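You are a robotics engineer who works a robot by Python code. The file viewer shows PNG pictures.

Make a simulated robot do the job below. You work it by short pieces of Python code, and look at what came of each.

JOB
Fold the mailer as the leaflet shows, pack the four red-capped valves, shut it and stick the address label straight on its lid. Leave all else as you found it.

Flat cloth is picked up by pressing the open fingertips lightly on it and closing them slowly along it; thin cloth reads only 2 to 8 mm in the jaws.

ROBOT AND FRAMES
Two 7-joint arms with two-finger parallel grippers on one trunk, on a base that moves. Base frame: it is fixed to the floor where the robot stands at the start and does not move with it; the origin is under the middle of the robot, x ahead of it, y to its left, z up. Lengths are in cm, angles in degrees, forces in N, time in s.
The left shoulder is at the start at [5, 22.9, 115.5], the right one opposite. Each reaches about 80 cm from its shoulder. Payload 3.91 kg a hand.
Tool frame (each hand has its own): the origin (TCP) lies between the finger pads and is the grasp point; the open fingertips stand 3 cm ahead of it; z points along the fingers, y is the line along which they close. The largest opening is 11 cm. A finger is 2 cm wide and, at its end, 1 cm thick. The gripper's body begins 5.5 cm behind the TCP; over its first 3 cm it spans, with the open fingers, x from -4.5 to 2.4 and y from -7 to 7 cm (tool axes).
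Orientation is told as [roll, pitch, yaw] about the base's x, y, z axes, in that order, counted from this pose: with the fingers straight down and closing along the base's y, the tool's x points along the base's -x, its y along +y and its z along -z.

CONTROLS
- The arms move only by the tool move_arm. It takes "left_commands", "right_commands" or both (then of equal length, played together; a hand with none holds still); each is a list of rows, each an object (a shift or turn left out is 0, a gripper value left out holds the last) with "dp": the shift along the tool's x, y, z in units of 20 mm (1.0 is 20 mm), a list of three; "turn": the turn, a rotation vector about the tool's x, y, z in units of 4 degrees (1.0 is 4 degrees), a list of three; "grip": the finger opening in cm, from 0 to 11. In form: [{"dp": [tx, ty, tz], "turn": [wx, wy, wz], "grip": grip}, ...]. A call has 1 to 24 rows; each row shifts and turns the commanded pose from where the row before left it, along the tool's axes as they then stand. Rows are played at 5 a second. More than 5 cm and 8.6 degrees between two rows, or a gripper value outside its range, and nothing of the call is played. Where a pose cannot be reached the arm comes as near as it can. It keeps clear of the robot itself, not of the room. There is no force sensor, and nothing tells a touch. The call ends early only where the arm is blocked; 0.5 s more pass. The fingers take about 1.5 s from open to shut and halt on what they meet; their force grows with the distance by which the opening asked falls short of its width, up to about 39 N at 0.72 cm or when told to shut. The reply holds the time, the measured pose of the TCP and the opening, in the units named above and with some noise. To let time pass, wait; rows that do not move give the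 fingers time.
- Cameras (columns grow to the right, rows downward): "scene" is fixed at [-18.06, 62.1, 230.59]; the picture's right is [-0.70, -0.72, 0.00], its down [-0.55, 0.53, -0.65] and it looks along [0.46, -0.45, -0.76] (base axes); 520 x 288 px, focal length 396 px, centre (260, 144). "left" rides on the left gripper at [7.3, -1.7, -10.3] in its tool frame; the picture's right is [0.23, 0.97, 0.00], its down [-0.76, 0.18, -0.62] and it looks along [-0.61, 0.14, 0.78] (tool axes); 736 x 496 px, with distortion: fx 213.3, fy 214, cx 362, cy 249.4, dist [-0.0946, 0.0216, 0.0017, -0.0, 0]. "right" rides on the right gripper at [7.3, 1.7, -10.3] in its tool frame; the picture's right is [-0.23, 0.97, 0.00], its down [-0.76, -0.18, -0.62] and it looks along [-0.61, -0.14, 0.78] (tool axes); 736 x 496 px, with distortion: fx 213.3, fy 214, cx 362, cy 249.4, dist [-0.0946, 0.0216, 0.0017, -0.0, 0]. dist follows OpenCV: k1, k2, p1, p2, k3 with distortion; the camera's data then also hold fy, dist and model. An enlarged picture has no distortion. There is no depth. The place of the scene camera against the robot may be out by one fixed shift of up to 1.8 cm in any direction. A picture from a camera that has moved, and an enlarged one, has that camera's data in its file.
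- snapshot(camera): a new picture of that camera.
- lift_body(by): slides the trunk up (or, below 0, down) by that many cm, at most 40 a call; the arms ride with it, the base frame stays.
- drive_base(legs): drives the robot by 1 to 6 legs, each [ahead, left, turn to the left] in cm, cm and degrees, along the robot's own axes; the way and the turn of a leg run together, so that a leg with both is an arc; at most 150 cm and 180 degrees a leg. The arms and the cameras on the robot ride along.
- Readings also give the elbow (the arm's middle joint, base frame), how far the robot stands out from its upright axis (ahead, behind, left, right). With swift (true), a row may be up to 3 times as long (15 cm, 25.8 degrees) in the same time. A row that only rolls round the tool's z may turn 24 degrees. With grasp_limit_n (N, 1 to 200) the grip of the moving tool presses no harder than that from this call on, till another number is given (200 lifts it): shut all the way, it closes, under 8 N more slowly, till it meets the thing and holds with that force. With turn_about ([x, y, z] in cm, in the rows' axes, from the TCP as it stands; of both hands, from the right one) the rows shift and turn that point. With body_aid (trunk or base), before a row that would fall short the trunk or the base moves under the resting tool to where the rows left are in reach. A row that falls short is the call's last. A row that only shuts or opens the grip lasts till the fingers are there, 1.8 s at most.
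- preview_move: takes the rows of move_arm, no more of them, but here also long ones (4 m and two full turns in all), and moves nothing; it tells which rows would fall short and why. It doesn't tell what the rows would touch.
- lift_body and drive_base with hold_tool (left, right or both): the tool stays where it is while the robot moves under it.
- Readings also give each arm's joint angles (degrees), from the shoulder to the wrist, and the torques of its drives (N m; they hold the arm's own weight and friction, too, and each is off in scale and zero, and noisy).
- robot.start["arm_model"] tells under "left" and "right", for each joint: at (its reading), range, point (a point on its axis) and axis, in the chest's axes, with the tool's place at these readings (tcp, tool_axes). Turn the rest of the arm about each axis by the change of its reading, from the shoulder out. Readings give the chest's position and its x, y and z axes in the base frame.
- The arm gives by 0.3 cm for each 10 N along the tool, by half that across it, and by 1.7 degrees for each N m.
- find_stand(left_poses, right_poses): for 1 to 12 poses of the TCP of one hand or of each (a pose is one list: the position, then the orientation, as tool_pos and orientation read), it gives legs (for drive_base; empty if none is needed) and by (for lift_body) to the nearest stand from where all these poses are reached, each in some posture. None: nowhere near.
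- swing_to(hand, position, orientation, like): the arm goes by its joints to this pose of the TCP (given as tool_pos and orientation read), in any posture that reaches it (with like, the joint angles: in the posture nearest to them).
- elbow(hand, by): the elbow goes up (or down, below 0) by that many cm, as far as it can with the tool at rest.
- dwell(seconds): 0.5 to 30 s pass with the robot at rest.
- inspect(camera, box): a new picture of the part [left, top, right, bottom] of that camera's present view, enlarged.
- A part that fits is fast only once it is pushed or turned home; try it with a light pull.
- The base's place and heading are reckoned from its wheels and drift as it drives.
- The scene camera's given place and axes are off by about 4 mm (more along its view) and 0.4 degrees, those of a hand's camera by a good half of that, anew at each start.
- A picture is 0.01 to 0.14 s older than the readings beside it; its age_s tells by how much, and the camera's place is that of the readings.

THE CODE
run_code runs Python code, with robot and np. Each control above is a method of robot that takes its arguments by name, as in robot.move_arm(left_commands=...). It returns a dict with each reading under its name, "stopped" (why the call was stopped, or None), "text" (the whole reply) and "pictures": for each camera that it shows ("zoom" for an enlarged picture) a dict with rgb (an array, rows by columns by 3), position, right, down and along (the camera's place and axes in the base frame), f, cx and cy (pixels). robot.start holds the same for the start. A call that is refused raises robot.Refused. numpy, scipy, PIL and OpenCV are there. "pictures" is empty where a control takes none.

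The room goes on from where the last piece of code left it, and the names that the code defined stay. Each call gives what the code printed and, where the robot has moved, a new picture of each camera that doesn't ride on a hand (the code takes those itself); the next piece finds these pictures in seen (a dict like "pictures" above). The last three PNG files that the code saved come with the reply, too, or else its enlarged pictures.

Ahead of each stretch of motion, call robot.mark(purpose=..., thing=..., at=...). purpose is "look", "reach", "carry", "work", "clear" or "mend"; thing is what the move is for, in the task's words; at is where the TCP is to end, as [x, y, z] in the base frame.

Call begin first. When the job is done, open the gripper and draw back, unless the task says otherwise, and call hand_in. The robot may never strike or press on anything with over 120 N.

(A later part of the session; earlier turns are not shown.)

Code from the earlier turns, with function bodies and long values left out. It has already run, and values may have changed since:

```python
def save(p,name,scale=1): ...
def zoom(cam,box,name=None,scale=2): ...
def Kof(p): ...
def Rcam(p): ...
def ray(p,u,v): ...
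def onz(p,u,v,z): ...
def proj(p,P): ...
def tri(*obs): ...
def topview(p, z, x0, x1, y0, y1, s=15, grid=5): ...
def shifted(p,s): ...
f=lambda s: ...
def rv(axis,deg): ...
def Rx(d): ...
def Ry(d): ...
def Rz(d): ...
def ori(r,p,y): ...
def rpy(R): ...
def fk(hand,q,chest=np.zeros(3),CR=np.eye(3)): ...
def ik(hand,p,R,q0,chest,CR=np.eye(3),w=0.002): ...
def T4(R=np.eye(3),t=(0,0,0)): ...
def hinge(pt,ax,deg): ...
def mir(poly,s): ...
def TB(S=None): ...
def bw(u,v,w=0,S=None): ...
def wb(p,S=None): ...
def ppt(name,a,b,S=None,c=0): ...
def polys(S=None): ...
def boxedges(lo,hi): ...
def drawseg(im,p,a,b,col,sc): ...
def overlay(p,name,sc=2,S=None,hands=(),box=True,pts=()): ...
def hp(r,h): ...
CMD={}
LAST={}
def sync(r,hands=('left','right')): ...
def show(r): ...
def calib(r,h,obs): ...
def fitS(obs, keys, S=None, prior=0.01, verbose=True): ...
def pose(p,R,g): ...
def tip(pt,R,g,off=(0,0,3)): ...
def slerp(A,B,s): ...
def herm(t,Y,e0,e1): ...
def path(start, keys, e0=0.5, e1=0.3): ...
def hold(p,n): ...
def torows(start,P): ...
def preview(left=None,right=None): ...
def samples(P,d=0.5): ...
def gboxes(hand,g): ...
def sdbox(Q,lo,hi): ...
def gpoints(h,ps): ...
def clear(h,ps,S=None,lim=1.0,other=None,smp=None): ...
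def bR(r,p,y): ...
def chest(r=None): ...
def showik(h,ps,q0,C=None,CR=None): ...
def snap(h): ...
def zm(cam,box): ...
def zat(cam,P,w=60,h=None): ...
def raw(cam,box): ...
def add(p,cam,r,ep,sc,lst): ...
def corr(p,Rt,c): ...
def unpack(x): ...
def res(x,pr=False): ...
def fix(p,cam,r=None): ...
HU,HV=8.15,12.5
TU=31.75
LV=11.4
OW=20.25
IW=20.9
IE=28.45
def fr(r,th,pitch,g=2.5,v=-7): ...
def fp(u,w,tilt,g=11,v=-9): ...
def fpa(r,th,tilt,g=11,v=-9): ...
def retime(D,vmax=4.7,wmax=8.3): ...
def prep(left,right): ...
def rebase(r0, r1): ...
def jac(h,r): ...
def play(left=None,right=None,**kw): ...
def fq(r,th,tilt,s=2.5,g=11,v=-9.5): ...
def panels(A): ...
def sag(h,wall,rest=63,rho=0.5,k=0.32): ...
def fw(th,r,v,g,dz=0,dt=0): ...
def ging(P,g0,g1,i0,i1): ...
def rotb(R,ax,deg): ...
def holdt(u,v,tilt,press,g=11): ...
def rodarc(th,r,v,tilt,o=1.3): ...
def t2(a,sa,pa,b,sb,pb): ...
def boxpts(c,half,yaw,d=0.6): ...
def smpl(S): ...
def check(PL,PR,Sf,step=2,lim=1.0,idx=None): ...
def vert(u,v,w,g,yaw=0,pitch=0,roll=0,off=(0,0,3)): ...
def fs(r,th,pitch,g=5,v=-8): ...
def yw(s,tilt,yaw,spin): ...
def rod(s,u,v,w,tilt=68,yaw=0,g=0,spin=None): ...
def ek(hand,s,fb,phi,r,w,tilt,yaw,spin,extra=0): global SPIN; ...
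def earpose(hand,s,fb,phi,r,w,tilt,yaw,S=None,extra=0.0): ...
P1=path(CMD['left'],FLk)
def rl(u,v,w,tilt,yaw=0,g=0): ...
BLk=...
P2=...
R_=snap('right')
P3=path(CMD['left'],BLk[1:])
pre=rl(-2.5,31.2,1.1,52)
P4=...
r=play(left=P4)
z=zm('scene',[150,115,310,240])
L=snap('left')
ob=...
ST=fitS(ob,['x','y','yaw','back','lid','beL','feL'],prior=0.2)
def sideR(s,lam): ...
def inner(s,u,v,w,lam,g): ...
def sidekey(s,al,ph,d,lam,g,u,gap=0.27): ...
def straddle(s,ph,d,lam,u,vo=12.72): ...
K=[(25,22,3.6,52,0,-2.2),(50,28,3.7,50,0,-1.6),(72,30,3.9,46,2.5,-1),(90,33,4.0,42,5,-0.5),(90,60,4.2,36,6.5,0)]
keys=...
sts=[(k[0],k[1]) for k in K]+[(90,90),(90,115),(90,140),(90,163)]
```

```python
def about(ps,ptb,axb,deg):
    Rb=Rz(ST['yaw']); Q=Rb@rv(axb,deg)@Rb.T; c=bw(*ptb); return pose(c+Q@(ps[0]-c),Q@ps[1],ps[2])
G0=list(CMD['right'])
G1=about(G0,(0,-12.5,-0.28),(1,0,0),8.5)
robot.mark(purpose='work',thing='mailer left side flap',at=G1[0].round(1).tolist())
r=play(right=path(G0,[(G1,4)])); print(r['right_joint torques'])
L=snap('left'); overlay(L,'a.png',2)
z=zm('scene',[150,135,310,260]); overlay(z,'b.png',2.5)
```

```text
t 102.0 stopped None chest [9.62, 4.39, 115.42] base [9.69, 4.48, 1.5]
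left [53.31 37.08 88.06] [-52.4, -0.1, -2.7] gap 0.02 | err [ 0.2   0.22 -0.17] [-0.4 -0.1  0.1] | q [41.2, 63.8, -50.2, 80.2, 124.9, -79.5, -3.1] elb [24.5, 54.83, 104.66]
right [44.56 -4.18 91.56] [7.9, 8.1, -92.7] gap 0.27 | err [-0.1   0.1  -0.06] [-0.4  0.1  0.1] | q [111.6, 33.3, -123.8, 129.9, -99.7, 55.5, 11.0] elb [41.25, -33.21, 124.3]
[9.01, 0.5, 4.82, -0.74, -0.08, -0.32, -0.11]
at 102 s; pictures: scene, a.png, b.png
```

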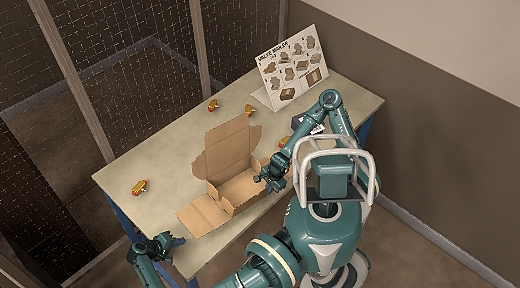

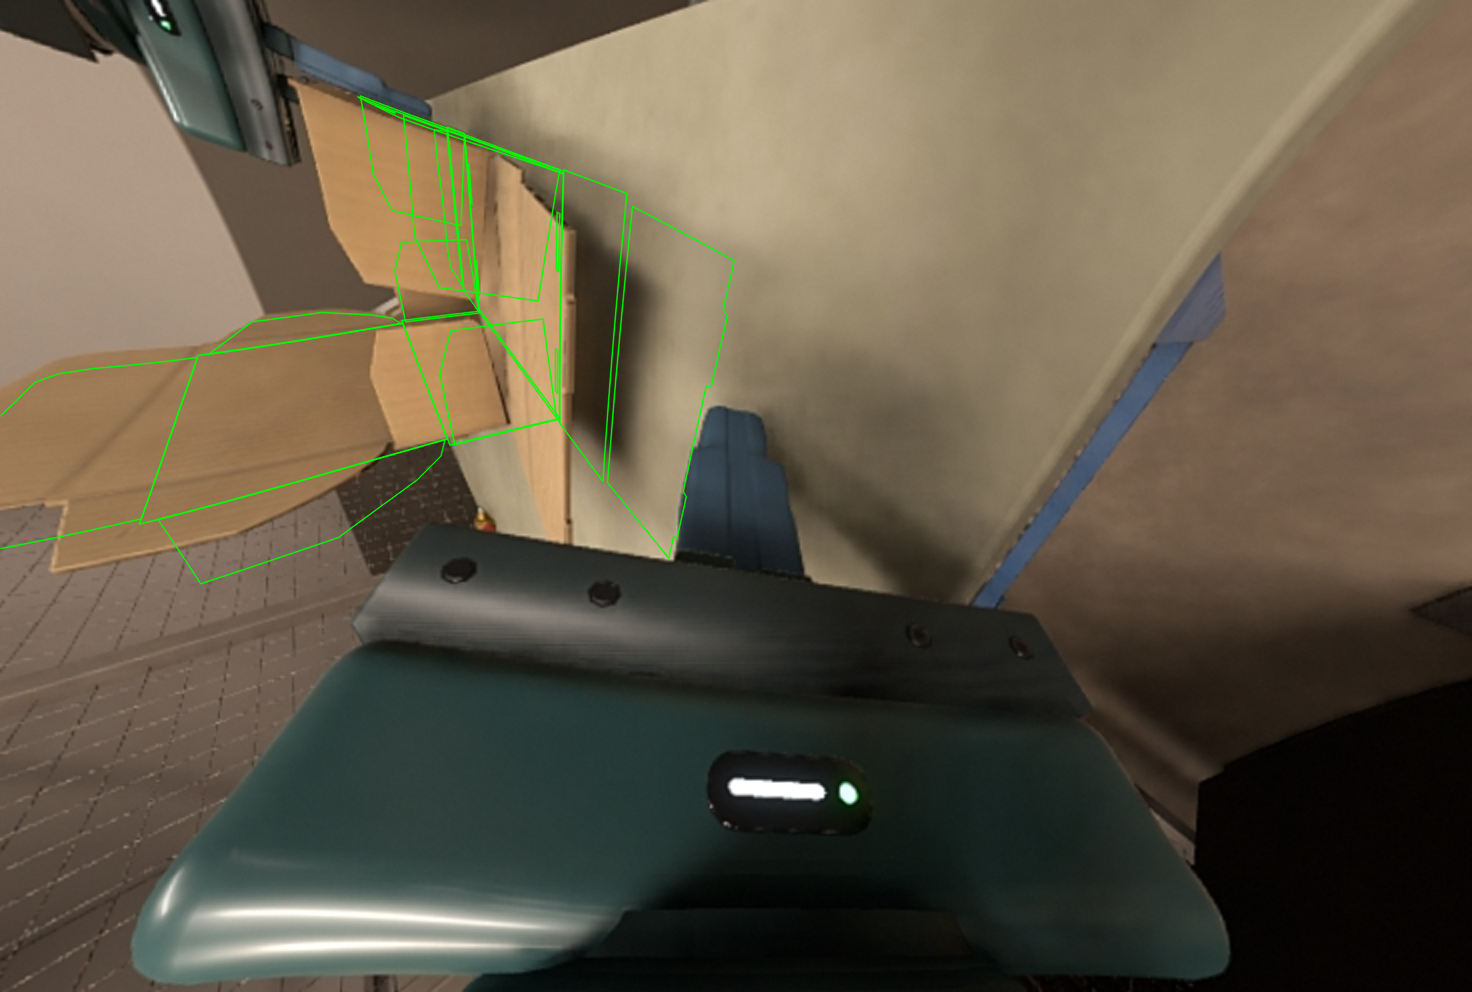

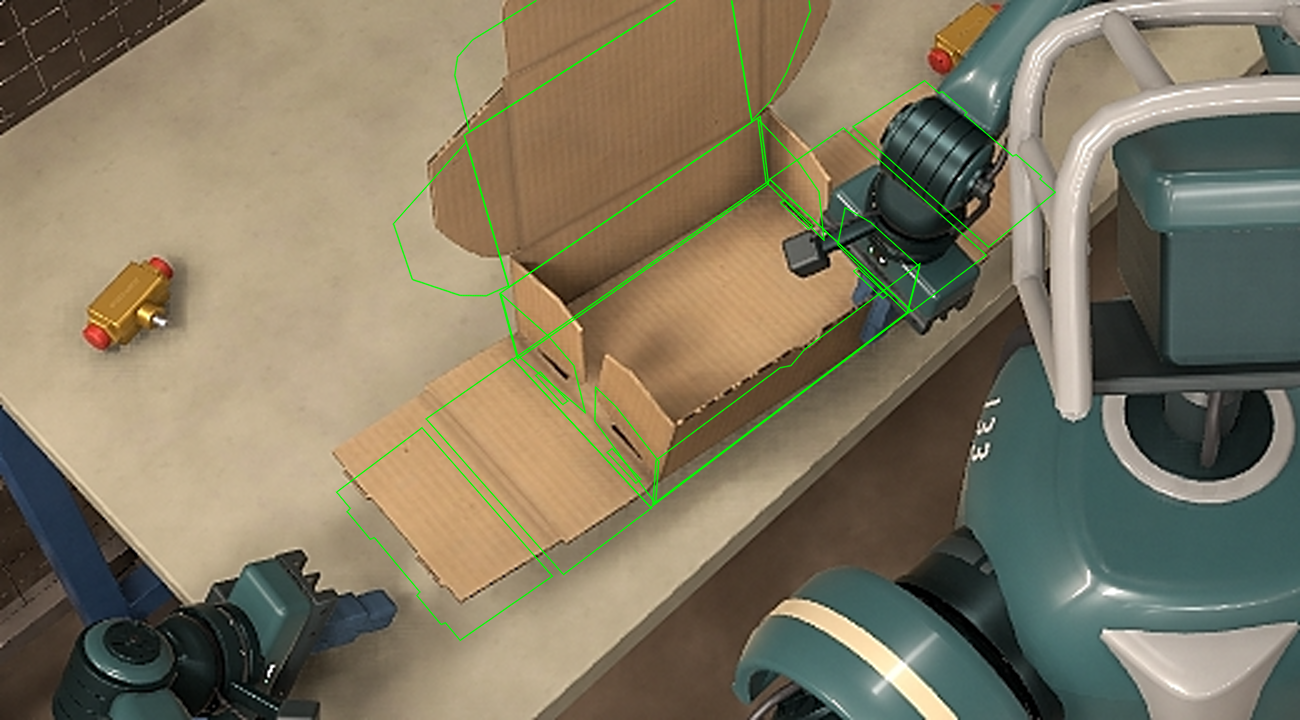

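```python
ins=rl(-2.4,24.8,1.5,52)
G2=about(G0,(-HU,0,-0.13),(0,1,0),6); G2[0]=G2[0]+[0,0,-0.12]
PL=path(CMD['left'],[(ins,4)])+path(ins,[(rl(-2.3,24.4,2.6,52),4)])
PR=hold(CMD['right'],3)+path(CMD['right'],[(G2,5)])
robot.mark(purpose='reach',thing='mailer left side flap',at=PL[-1][0].round(1).tolist())
r=play(PL,PR); ST['front']=88; print(r['right_joint torques'])
Sx=dict(ST,sideL=12,rollL=22)
L=snap('left'); overlay(L,'a.png',2,S=Sx)
z=zm('scene',[150,135,310,260]); overlay(z,'b.png',2.5,S=Sx)
```

```text
t 104.0 stopped None chest [9.72, 4.5, 115.43] base [9.69, 4.48, 1.5]
left [53.01 30.43 89.6 ] [-52.4, -0.1, -2.7] gap 0.02 | err [ 0.08  0.21 -0.13] [-0.4 -0.1  0.2] | q [42.6, 62.0, -52.0, 90.9, 121.8, -72.1, 7.3] elb [25.06, 54.36, 104.47]
right [45.24 -3.32 90.79] [1.8, 0.3, -93.0] gap 0.27 | err [-0.07  0.06 -0.02] [ 0.3  0.2 -0.2] | q [109.7, 26.2, -122.2, 121.2, -87.8, 61.2, 4.1] elb [42.79, -29.96, 123.95]
[9.35, -0.32, 4.95, -0.69, 0.02, 0.17, -0.13]
at 104 s; pictures: scene, a.png, b.png
```

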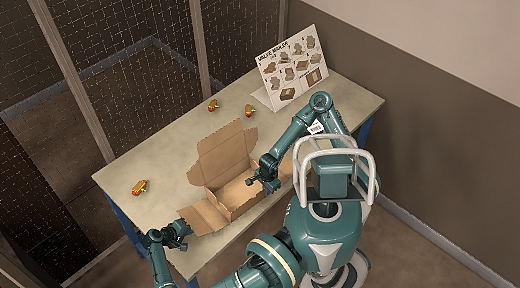

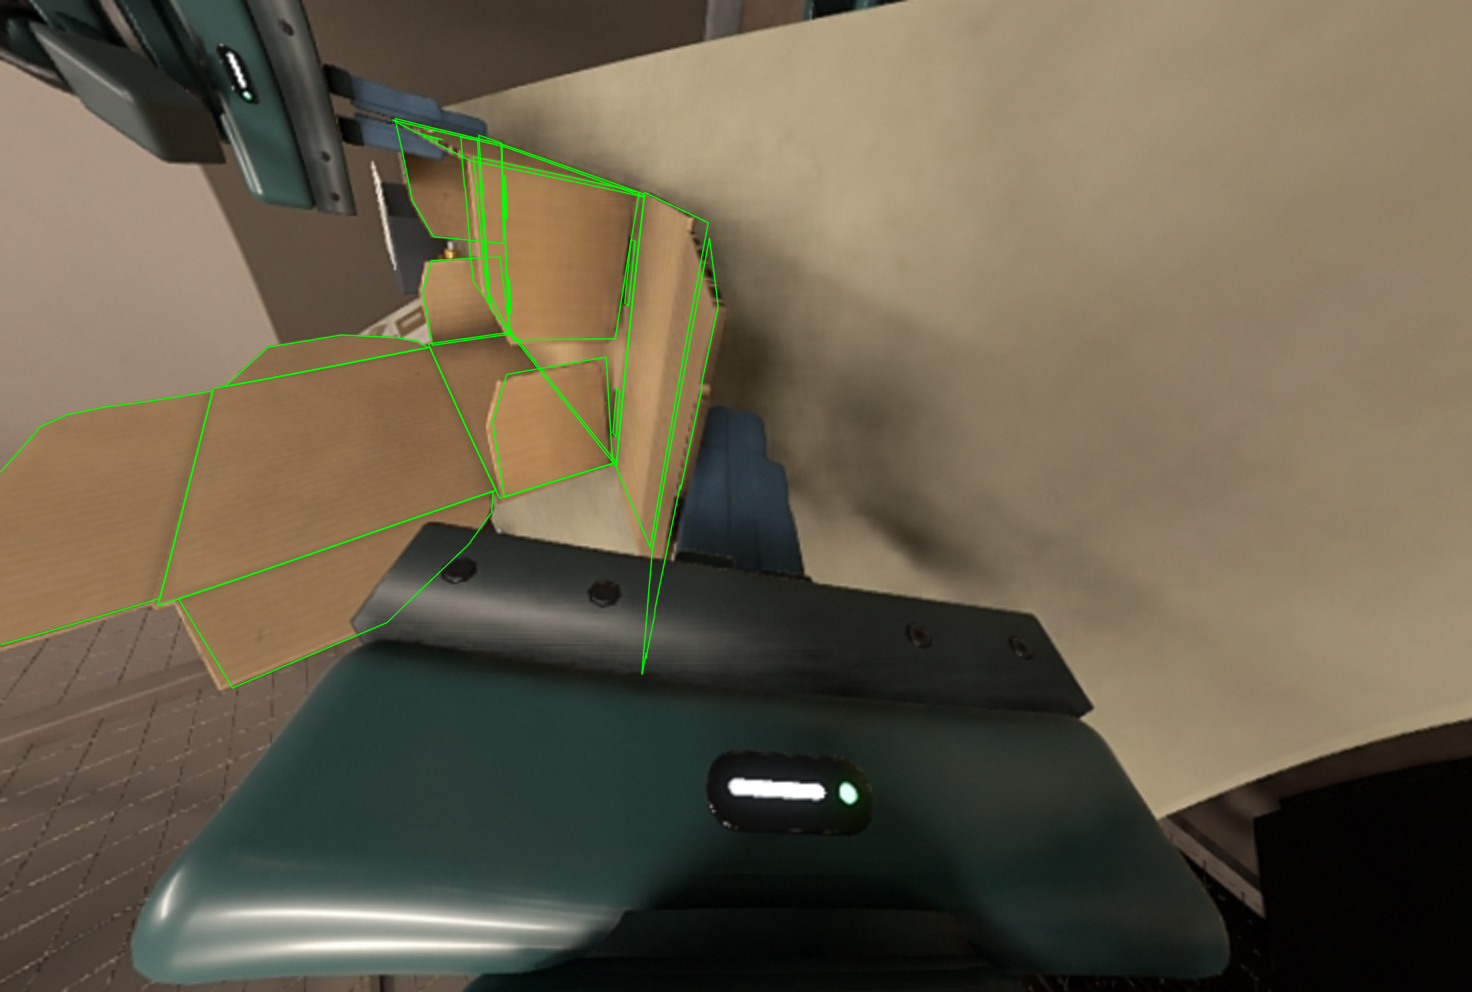

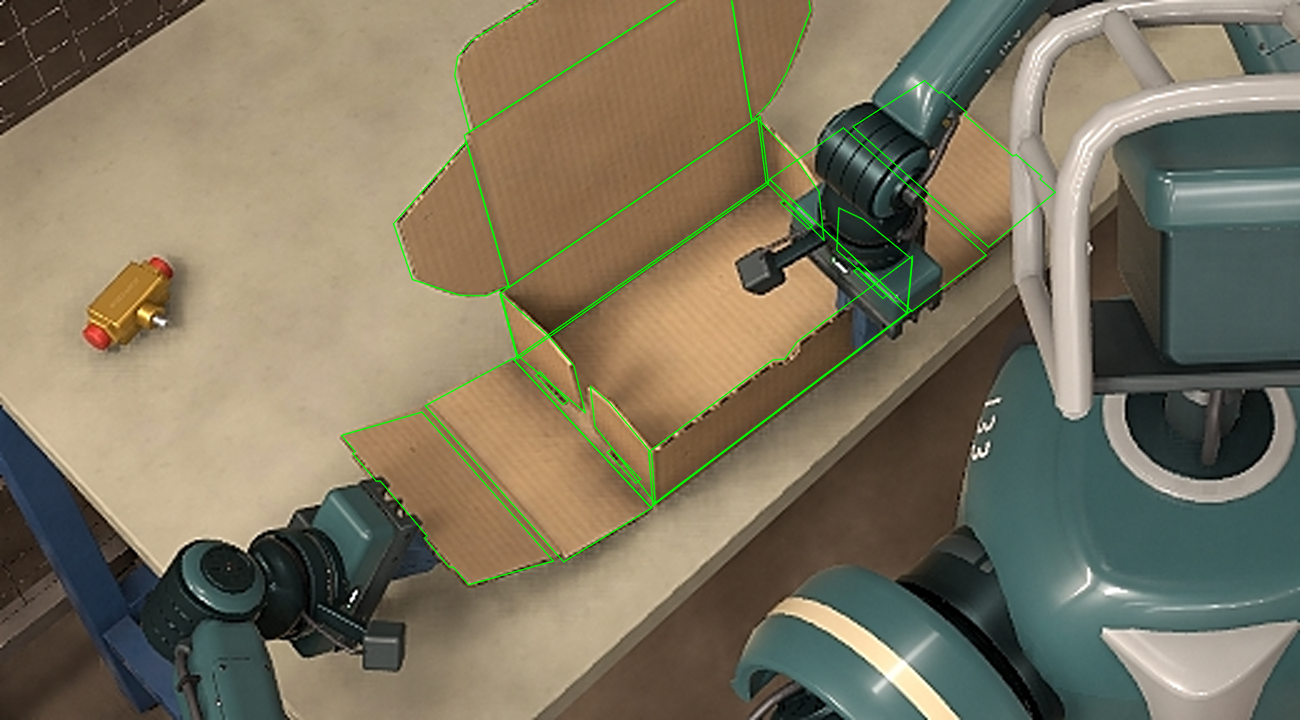

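```python
import inspect as _i
print(ST)
for k,s in zip(keys,sts):
    print(np.round(k[0],2), np.round(rpy(k[1]),1), k[2], s['sideL'], s['rollL'])
print(CMD['left'][0], rpy(CMD['left'][1]), CMD['left'][2])
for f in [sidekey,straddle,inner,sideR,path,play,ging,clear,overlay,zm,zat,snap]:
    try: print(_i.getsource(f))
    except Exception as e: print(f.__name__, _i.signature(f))
```

```text
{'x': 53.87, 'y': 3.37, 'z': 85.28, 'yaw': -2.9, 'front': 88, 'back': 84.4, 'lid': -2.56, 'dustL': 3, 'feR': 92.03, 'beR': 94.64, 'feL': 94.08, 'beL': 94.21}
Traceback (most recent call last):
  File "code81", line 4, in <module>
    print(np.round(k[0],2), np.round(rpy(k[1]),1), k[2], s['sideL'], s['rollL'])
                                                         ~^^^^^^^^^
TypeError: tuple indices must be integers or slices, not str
at 104 s; pictures: none, as the robot has not moved
```

```python
import inspect as _i
for k,s in zip(keys,sts):
    print(np.round(k[0],2), np.round(rpy(k[1]),1), k[2], s)
print(CMD['left'][0], rpy(CMD['left'][1]), CMD['left'][2])
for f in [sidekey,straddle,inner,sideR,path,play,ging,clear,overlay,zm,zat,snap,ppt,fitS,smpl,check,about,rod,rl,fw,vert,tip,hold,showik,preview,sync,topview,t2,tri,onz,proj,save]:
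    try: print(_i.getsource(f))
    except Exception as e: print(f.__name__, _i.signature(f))
```

```text
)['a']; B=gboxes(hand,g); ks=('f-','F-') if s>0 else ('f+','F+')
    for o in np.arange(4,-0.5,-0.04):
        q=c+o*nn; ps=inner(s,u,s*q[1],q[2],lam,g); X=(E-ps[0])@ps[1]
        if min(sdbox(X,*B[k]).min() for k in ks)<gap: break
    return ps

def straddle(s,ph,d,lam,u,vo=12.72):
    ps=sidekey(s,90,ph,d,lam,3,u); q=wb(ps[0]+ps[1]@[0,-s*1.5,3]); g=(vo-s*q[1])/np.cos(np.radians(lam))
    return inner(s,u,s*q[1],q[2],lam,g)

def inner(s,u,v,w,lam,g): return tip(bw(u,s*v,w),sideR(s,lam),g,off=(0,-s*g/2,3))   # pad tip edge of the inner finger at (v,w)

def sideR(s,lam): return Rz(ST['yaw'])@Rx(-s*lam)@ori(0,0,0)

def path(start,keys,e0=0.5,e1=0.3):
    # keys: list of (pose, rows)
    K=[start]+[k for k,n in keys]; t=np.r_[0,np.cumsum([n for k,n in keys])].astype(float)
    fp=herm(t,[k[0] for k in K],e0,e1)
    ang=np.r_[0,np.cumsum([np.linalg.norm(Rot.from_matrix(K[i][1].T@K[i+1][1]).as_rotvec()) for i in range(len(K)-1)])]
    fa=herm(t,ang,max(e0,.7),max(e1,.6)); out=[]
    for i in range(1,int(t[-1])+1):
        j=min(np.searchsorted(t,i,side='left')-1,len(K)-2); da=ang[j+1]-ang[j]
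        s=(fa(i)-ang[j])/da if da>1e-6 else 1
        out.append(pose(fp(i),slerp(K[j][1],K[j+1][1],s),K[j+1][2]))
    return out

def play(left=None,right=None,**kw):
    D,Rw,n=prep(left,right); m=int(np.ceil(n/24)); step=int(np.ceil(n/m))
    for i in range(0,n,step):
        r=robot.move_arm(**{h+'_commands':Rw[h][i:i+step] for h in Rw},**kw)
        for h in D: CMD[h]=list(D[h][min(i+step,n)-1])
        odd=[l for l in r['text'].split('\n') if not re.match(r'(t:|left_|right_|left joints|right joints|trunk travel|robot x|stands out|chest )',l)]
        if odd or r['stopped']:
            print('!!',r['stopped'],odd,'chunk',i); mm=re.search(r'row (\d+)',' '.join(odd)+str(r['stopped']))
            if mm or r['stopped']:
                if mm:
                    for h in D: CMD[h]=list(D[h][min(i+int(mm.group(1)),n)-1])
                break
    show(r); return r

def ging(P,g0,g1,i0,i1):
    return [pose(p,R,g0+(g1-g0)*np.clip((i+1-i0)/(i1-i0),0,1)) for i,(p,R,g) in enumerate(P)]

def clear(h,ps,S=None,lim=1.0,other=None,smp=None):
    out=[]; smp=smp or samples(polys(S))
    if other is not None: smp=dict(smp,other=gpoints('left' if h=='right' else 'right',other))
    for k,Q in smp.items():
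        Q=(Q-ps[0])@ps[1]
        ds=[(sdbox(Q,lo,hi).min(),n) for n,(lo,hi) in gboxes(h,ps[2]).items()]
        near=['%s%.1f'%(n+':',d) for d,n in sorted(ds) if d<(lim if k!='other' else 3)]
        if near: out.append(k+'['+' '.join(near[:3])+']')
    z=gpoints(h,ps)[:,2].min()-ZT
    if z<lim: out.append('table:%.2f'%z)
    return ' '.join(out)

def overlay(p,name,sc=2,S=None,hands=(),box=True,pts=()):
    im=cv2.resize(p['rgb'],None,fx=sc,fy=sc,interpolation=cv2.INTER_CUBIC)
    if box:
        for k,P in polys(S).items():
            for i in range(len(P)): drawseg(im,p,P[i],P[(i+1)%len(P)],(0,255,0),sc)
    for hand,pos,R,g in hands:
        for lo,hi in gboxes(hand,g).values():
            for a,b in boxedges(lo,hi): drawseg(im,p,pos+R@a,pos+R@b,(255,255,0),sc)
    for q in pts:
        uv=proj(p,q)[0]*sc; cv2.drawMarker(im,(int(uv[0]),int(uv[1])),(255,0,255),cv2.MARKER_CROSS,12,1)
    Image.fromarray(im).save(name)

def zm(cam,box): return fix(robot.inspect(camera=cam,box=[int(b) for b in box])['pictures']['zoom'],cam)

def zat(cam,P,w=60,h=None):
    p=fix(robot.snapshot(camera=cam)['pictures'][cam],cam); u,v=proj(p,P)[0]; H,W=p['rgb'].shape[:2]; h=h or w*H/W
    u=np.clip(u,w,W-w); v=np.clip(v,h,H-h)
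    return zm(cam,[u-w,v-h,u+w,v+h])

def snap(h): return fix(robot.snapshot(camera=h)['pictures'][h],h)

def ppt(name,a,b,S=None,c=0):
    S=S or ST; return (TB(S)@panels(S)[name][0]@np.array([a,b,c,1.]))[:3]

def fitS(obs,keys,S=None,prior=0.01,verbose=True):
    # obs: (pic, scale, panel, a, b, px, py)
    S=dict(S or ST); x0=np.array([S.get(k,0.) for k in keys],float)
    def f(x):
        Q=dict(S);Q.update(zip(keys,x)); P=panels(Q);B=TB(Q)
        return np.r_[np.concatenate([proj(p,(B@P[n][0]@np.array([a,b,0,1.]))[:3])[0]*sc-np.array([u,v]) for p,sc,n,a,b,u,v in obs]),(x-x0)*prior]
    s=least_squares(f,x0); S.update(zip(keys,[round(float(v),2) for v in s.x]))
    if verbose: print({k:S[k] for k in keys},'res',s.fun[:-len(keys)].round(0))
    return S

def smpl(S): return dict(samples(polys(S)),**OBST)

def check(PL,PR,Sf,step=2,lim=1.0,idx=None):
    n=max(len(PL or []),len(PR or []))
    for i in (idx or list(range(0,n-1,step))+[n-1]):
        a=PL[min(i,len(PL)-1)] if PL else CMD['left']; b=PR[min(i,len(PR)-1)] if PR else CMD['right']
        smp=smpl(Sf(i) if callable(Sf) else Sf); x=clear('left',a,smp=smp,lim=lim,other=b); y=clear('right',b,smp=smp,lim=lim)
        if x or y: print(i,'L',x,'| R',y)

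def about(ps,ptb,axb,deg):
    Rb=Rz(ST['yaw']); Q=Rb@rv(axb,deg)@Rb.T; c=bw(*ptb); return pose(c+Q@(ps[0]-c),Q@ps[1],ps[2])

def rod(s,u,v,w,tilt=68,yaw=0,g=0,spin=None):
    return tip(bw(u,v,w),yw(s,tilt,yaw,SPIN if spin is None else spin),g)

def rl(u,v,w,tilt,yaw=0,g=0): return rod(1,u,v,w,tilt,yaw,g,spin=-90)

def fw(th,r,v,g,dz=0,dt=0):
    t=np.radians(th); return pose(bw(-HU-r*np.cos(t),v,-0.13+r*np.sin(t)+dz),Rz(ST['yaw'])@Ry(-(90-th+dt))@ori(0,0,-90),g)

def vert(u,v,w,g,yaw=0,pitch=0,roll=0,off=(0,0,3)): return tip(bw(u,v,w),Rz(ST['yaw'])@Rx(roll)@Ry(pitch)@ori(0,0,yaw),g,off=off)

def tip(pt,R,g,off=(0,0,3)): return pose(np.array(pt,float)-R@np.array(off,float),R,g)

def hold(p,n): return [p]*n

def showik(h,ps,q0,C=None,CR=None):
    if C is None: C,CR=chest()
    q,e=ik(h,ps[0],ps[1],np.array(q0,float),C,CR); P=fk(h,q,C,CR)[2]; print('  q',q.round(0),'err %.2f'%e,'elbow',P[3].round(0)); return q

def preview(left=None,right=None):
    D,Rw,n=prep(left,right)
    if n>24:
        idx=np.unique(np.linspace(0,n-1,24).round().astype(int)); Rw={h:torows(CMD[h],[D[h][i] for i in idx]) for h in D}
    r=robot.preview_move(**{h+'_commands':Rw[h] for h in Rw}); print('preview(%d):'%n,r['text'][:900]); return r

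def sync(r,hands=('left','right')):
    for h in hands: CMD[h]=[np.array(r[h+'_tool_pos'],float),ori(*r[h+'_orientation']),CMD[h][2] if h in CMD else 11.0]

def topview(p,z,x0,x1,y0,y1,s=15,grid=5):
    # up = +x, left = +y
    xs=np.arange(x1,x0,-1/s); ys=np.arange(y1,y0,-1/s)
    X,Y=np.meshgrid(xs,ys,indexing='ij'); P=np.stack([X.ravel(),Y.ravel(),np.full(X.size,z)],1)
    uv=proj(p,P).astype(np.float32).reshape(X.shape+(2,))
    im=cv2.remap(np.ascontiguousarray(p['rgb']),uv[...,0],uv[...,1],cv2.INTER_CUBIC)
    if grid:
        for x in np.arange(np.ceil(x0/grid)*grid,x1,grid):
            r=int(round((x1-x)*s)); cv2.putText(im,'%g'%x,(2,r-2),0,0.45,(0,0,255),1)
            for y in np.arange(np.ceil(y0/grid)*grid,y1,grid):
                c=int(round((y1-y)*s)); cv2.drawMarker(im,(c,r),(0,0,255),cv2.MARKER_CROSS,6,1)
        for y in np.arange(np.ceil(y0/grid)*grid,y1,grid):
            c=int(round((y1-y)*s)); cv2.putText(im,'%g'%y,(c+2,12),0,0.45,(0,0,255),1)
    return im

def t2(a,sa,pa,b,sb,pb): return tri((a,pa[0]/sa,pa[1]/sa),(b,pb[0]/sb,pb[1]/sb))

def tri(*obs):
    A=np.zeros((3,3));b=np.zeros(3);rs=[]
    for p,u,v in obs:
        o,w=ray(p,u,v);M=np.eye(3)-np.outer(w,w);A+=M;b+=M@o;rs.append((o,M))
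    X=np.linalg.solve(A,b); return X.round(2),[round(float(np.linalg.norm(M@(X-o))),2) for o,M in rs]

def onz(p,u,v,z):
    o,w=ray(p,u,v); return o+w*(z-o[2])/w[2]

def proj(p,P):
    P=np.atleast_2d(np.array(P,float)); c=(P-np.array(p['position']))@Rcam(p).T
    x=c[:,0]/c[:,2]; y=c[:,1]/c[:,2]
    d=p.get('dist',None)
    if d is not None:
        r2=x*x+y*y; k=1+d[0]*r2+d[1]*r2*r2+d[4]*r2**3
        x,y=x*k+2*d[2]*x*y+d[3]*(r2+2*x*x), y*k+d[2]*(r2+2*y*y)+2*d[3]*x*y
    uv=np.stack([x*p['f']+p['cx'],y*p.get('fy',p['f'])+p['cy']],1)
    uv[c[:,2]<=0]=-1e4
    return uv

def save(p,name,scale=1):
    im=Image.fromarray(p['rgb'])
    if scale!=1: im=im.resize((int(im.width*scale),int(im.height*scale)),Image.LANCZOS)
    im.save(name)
at 104 s; pictures: none, as the robot has not moved
```

```python
for k,s in zip(keys,sts):
    print(np.round(k[0],2), np.round(rpy(k[1]),1), round(k[2],2), s, wb(k[0]+k[1]@[0,0,3]).round(2))
print(CMD['left'][0], rpy(CMD['left'][1]), CMD['left'][2])
z=zm('scene',[150,105,310,240]); 
S1=dict(ST,sideL=15,rollL=20)
overlay(z,'a.png',2,S=S1,hands=[hp(LAST,'left'),hp(LAST,'right')]); save(z,'b.png',2)
pl=snap('left'); save(pl,'c.png',1.5)
```

```text
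[52.97 29.13 92.53] [-52.    0.   -2.9] 0.0 (25, 22) [-2.2  23.32  5.4 ]
[53.37 25.15 97.03] [-50.    0.   -2.9] 0.0 (50, 28) [-1.6  19.43  9.82]
[53.77 21.16 98.3 ] [-46.    0.   -2.9] 2.5 (72, 30) [-1.   15.6  10.94]
[54.1  17.71 97.65] [-42.    0.   -2.9] 5.0 (90, 33) [-0.5  12.32 10.14]
[54.53 16.34 96.17] [-36.    0.   -2.9] 6.5 (90, 60) [-0.   11.22  8.47]
[54.47 15.13 94.72] [-28.    0.   -2.9] 5.96 (90, 90) [-0.   10.37  6.79]
[54.44 14.7  93.43] [-20.    0.   -2.9] 5.11 (90, 115) [-0.   10.32  5.34]
[54.44 14.65 92.07] [-11.    0.   -2.9] 4.08 (90, 140) [-0.   10.72  3.85]
[54.46 14.98 90.57] [-4.   0.  -2.9] 2.61 (90, 163) [-0.   11.42  2.3 ]
[52.92701656 30.21612086 89.72698443] [-5.20000000e+01  1.27222187e-14 -2.90000000e+00] 0.0
at 104 s; pictures: a.png, b.png, c.png
```

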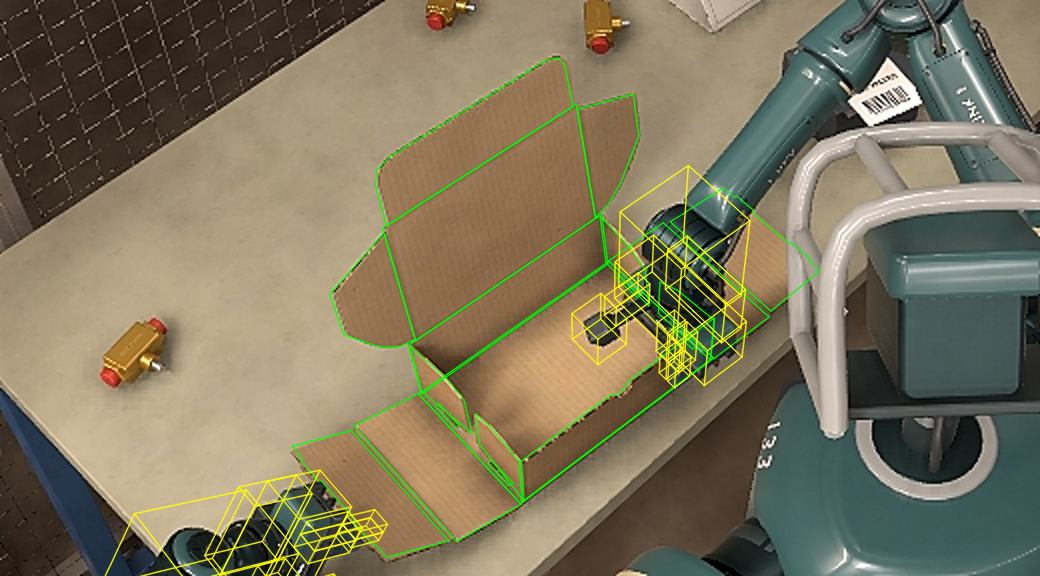

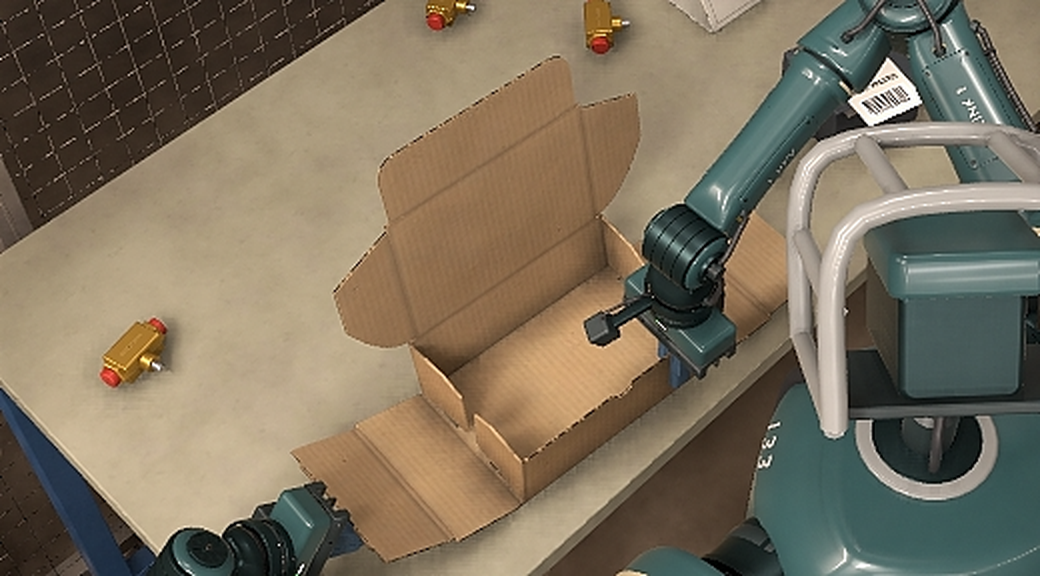

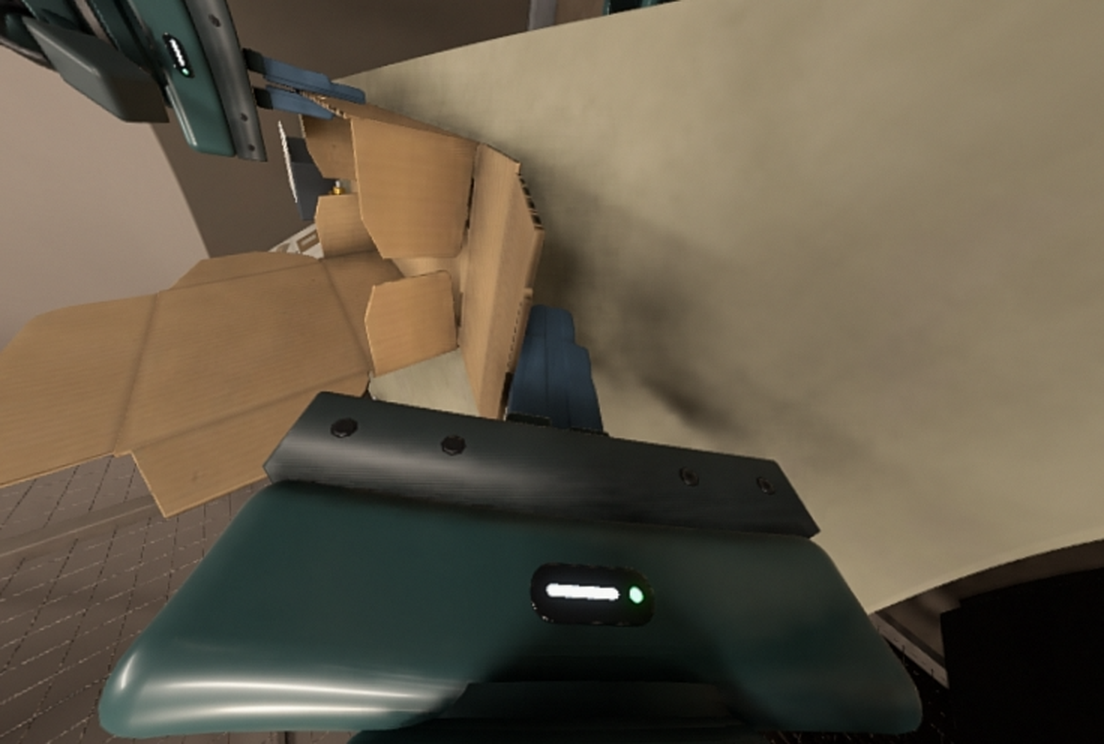

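```python
P=path(CMD['left'],[(keys[0],3),(keys[1],4),(keys[2],3),(keys[3],3),(keys[4],3),(keys[5],3)])
# grip by interpolation along the keys
t=np.r_[0,3,7,10,13,16,19]; gs=[0]+[k[2] for k in keys[:6]]
P=[pose(p,R,float(np.interp(i+1.5,t,gs))) for i,(p,R,g) in enumerate(P)]
al=[15]+[s[0] for s in sts[:6]]; ph=[20]+[s[1] for s in sts[:6]]
check(P,None,lambda i:dict(ST,sideL=np.interp(i+1,t,al),rollL=np.interp(i+1,t,ph)),step=2,lim=0.8)
preview(P)
```

```text
0 L inL[F-:0.5] | R front[f-:-0.0 F-:-0.0 F+:0.0]
2 L inL[f-:0.3 F-:0.3] | R front[f-:-0.0 F-:-0.0 F+:0.0]
4 L inL[f-:0.3] | R front[f-:-0.0 F-:-0.0 F+:0.0]
6 L inL[f-:0.1] | R front[f-:-0.0 F-:-0.0 F+:0.0]
8 L inL[f-:0.1] | R front[f-:-0.0 F-:-0.0 F+:0.0]
10 L inL[f-:0.1] | R front[f-:-0.0 F-:-0.0 F+:0.0]
12 L inL[f-:0.2] | R front[f-:-0.0 F-:-0.0 F+:0.0]
14 L inL[f-:0.3] | R front[f-:-0.0 F-:-0.0 F+:0.0]
16 L inL[f-:0.1] | R front[f-:-0.0 F-:-0.0 F+:0.0]
18 L sideL[f+:0.6] inL[f-:0.2] | R front[f-:-0.0 F-:-0.0 F+:0.0]
preview(19): every row is in reach
at 104 s; pictures: scene
```

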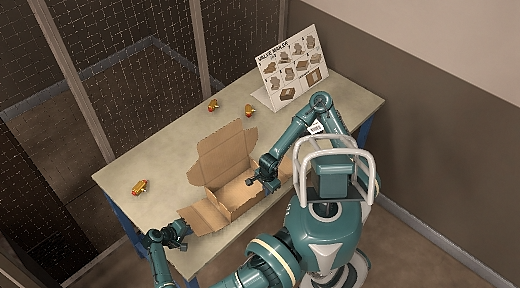

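```python
robot.mark(purpose='work',thing='left side wall and inner flap of the mailer',at=[float(x) for x in P[15][0]])
r=play(P[:16])
S1=dict(ST,sideL=90,rollL=60)
z=zm('scene',[160,125,300,235]); overlay(z,'a.png',2,S=S1,hands=[hp(LAST,'left')])
pl=snap('left'); overlay(pl,'b.png',1.5,S=S1); pr=snap('right'); overlay(pr,'c.png',1.5,S=S1)
```

```text
t 108.3 stopped None chest [9.68, 4.34, 115.52] base [9.69, 4.48, 1.5]
left [54.67 16.41 96.14] [-36.5, 0.0, -3.2] gap 7.58 | err [ 0.14  0.07 -0.03] [-0.5  0.  -0.3] | q [63.1, 45.5, -61.8, 102.5, 98.6, -75.1, 45.4] elb [34.44, 48.98, 106.15]
right [45.19 -3.36 90.75] [2.1, 0.0, -93.3] gap 0.26 | err [-0.12  0.02 -0.06] [-0.  -0.1 -0.5] | q [109.7, 26.0, -122.5, 121.3, -88.4, 61.3, 5.1] elb [43.11, -29.68, 124.19]
at 108 s; pictures: scene, a.png, b.png, c.png
```

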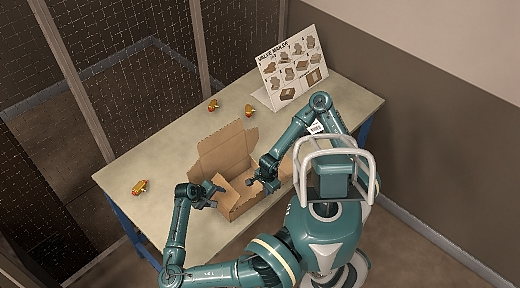

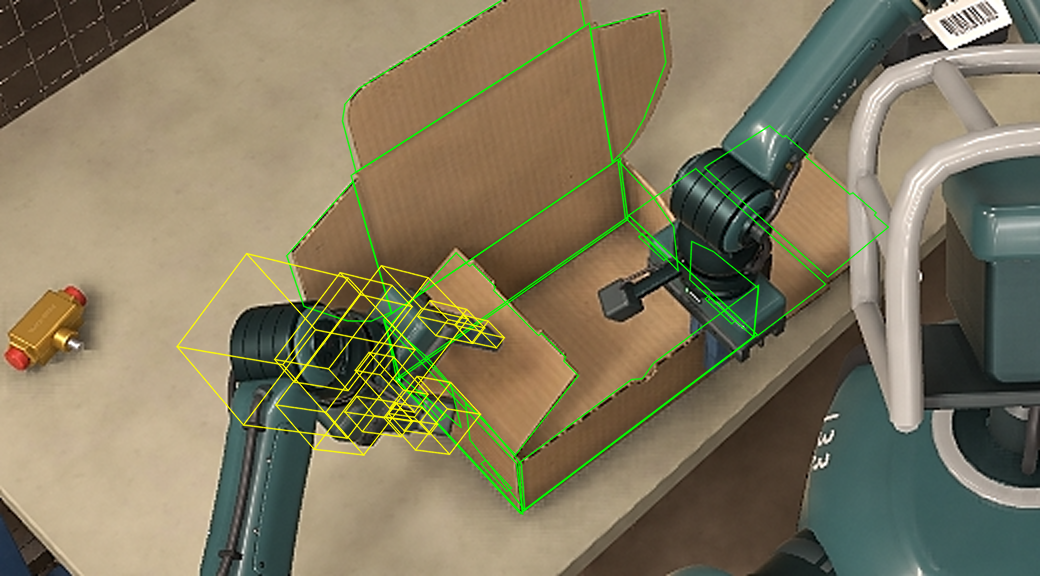

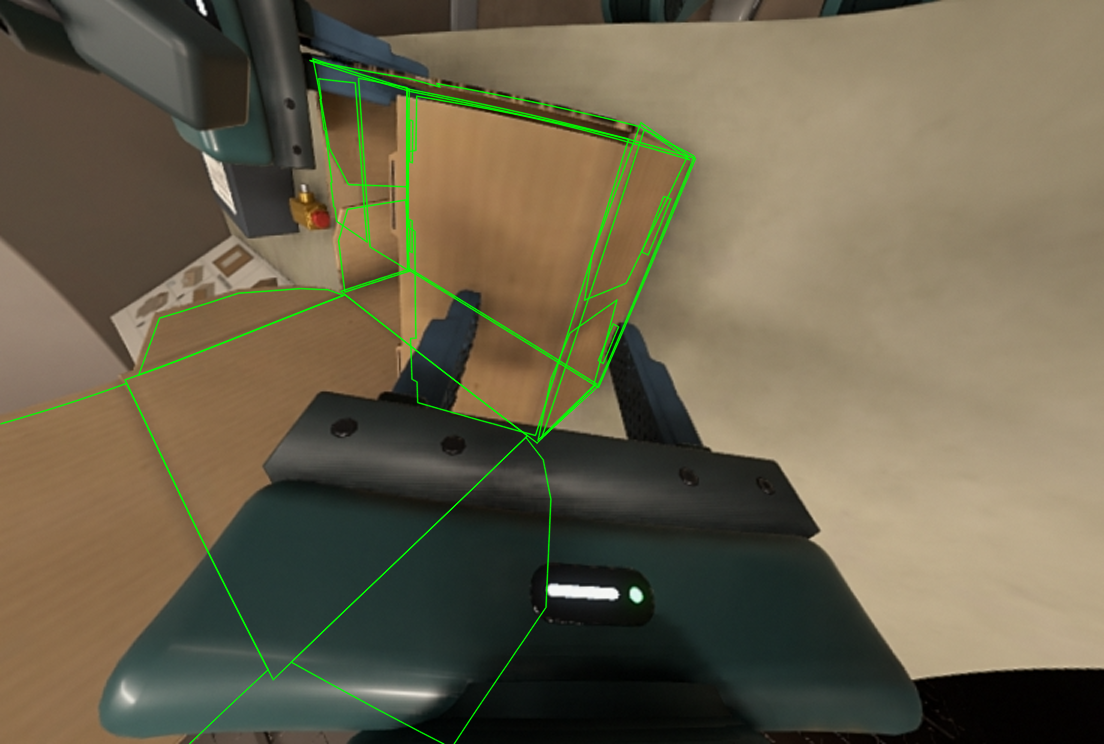

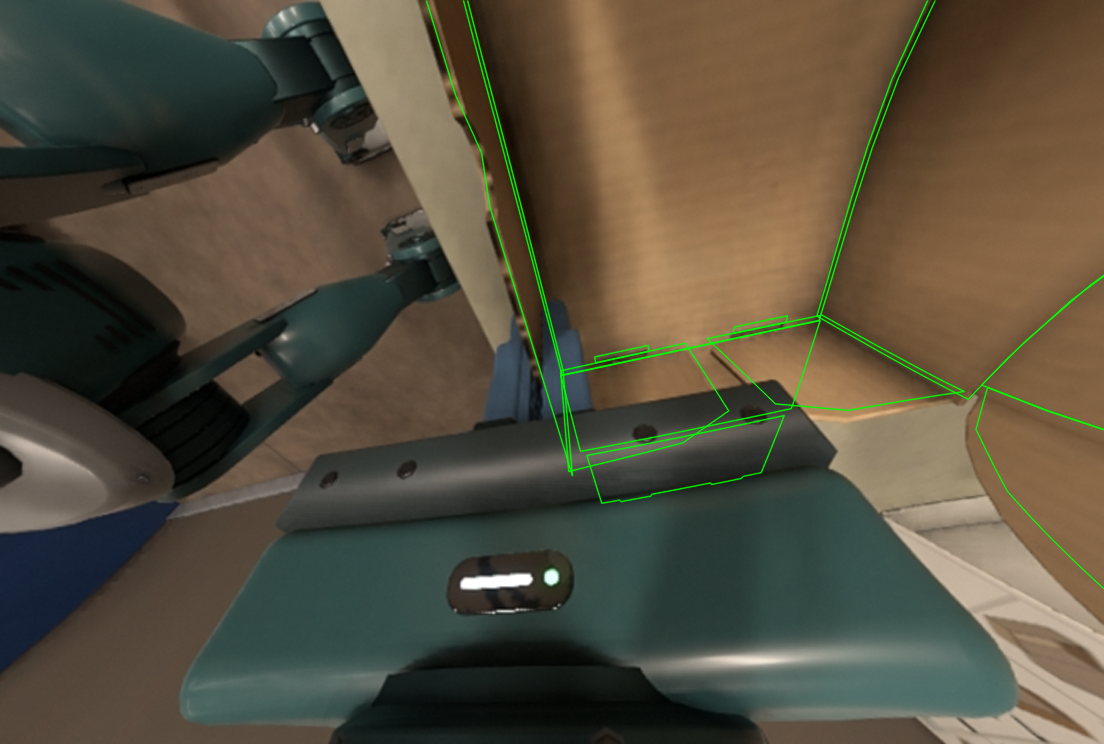

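```python
def gsteps(P,g0,mn=0.35):
    out=[];g=g0
    for p,R,x in P:
        if abs(x-g)>=mn: g=x
        out.append(pose(p,R,g))
    return out
fin=vert(0,12.18,1.5,0)
P=path(CMD['left'],[(keys[5],3),(keys[6],3),(keys[7],3),(keys[8],3),(fin,3)])
t=np.r_[0,3,6,9,12,15]; gs=[6.4]+[k[2] for k in keys[5:]]+[0.9]
P=[pose(p,R,float(np.interp(i+1.3,t,gs))) for i,(p,R,g) in enumerate(P)]
P=gsteps(P,CMD['left'][2]); P[-1][2]=0; P+=hold(P[-1],3)
print([round(p[2],2) for p in P])
ph=[62]+[s[1] for s in sts[5:]]+[180]
check(P[:15],None,lambda i:dict(ST,sideL=90,rollL=np.interp(i+1,t,ph)),step=2,lim=0.8)
robot.mark(purpose='work',thing='left inner flap of the mailer',at=[float(x) for x in fin[0]])
r=play(P)
S1=dict(ST,sideL=90,rollL=180)
z=zm('scene',[160,125,300,235]); save(z,'a.png',2)
pl=snap('left'); overlay(pl,'b.png',1.5,S=S1); save(pl,'c.png',1.5)
```

```text
[6.41, 6.41, 5.87, 5.87, 5.31, 5.31, 4.66, 4.66, 3.93, 3.44, 2.95, 2.44, 1.87, 1.3, 0, 0, 0, 0]
0 L inL[f-:0.5] | R front[f-:-0.0 F-:-0.0 F+:0.0]
2 L sideL[f+:0.6] inL[f-:0.2] | R front[f-:-0.0 F-:-0.0 F+:0.0]
4 L sideL[f+:0.3] inL[f-:0.2] | R front[f-:-0.0 F-:-0.0 F+:0.0]
6 L sideL[f+:0.3] inL[f-:0.2] | R front[f-:-0.0 F-:-0.0 F+:0.0]
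8 L sideL[f+:0.3] inL[f-:0.2] | R front[f-:-0.0 F-:-0.0 F+:0.0]
10 L sideL[f+:0.3 F+:0.6] inL[f-:0.1] | R front[f-:-0.0 F-:-0.0 F+:0.0]
12 L feL[F-:0.6 f-:0.6] beL[F-:0.6 f-:0.6] sideL[f+:0.3 F+:0.4] inL[f-:0.1 F-:0.6] | R front[f-:-0.0 F-:-0.0 F+:0.0]
14 L feL[F-:-0.4 f-:-0.4 F+:0.6] beL[f-:-0.3 F-:-0.1 f+:0.6] sideL[F+:-0.2 f+:-0.2 f-:0.2] inL[f-:-0.2 F-:-0.2 F+:0.2] | R front[f-:-0.0 F-:-0.0 F+:0.0]
t 112.1 stopped None chest [9.57, 4.52, 115.5] base [9.69, 4.47, 1.4]
left [54.59 14.84 90.94] [-2.9, -0.4, -3.2] gap 2.3 | err [ 0.1  -0.69  1.16] [-2.9 -0.2 -0.3] | q [73.6, 31.0, -79.1, 99.6, 77.7, -91.6, 62.2] elb [40.26, 42.66, 107.96]
right [45.19 -3.28 90.79] [2.0, 0.1, -92.9] gap 0.25 | err [-0.12  0.1  -0.02] [ 0.1 -0.  -0.1] | q [109.7, 25.8, -122.3, 121.0, -88.1, 61.4, 4.5] elb [42.77, -29.61, 124.0]
at 112 s; pictures: scene, a.png, b.png, c.png
```

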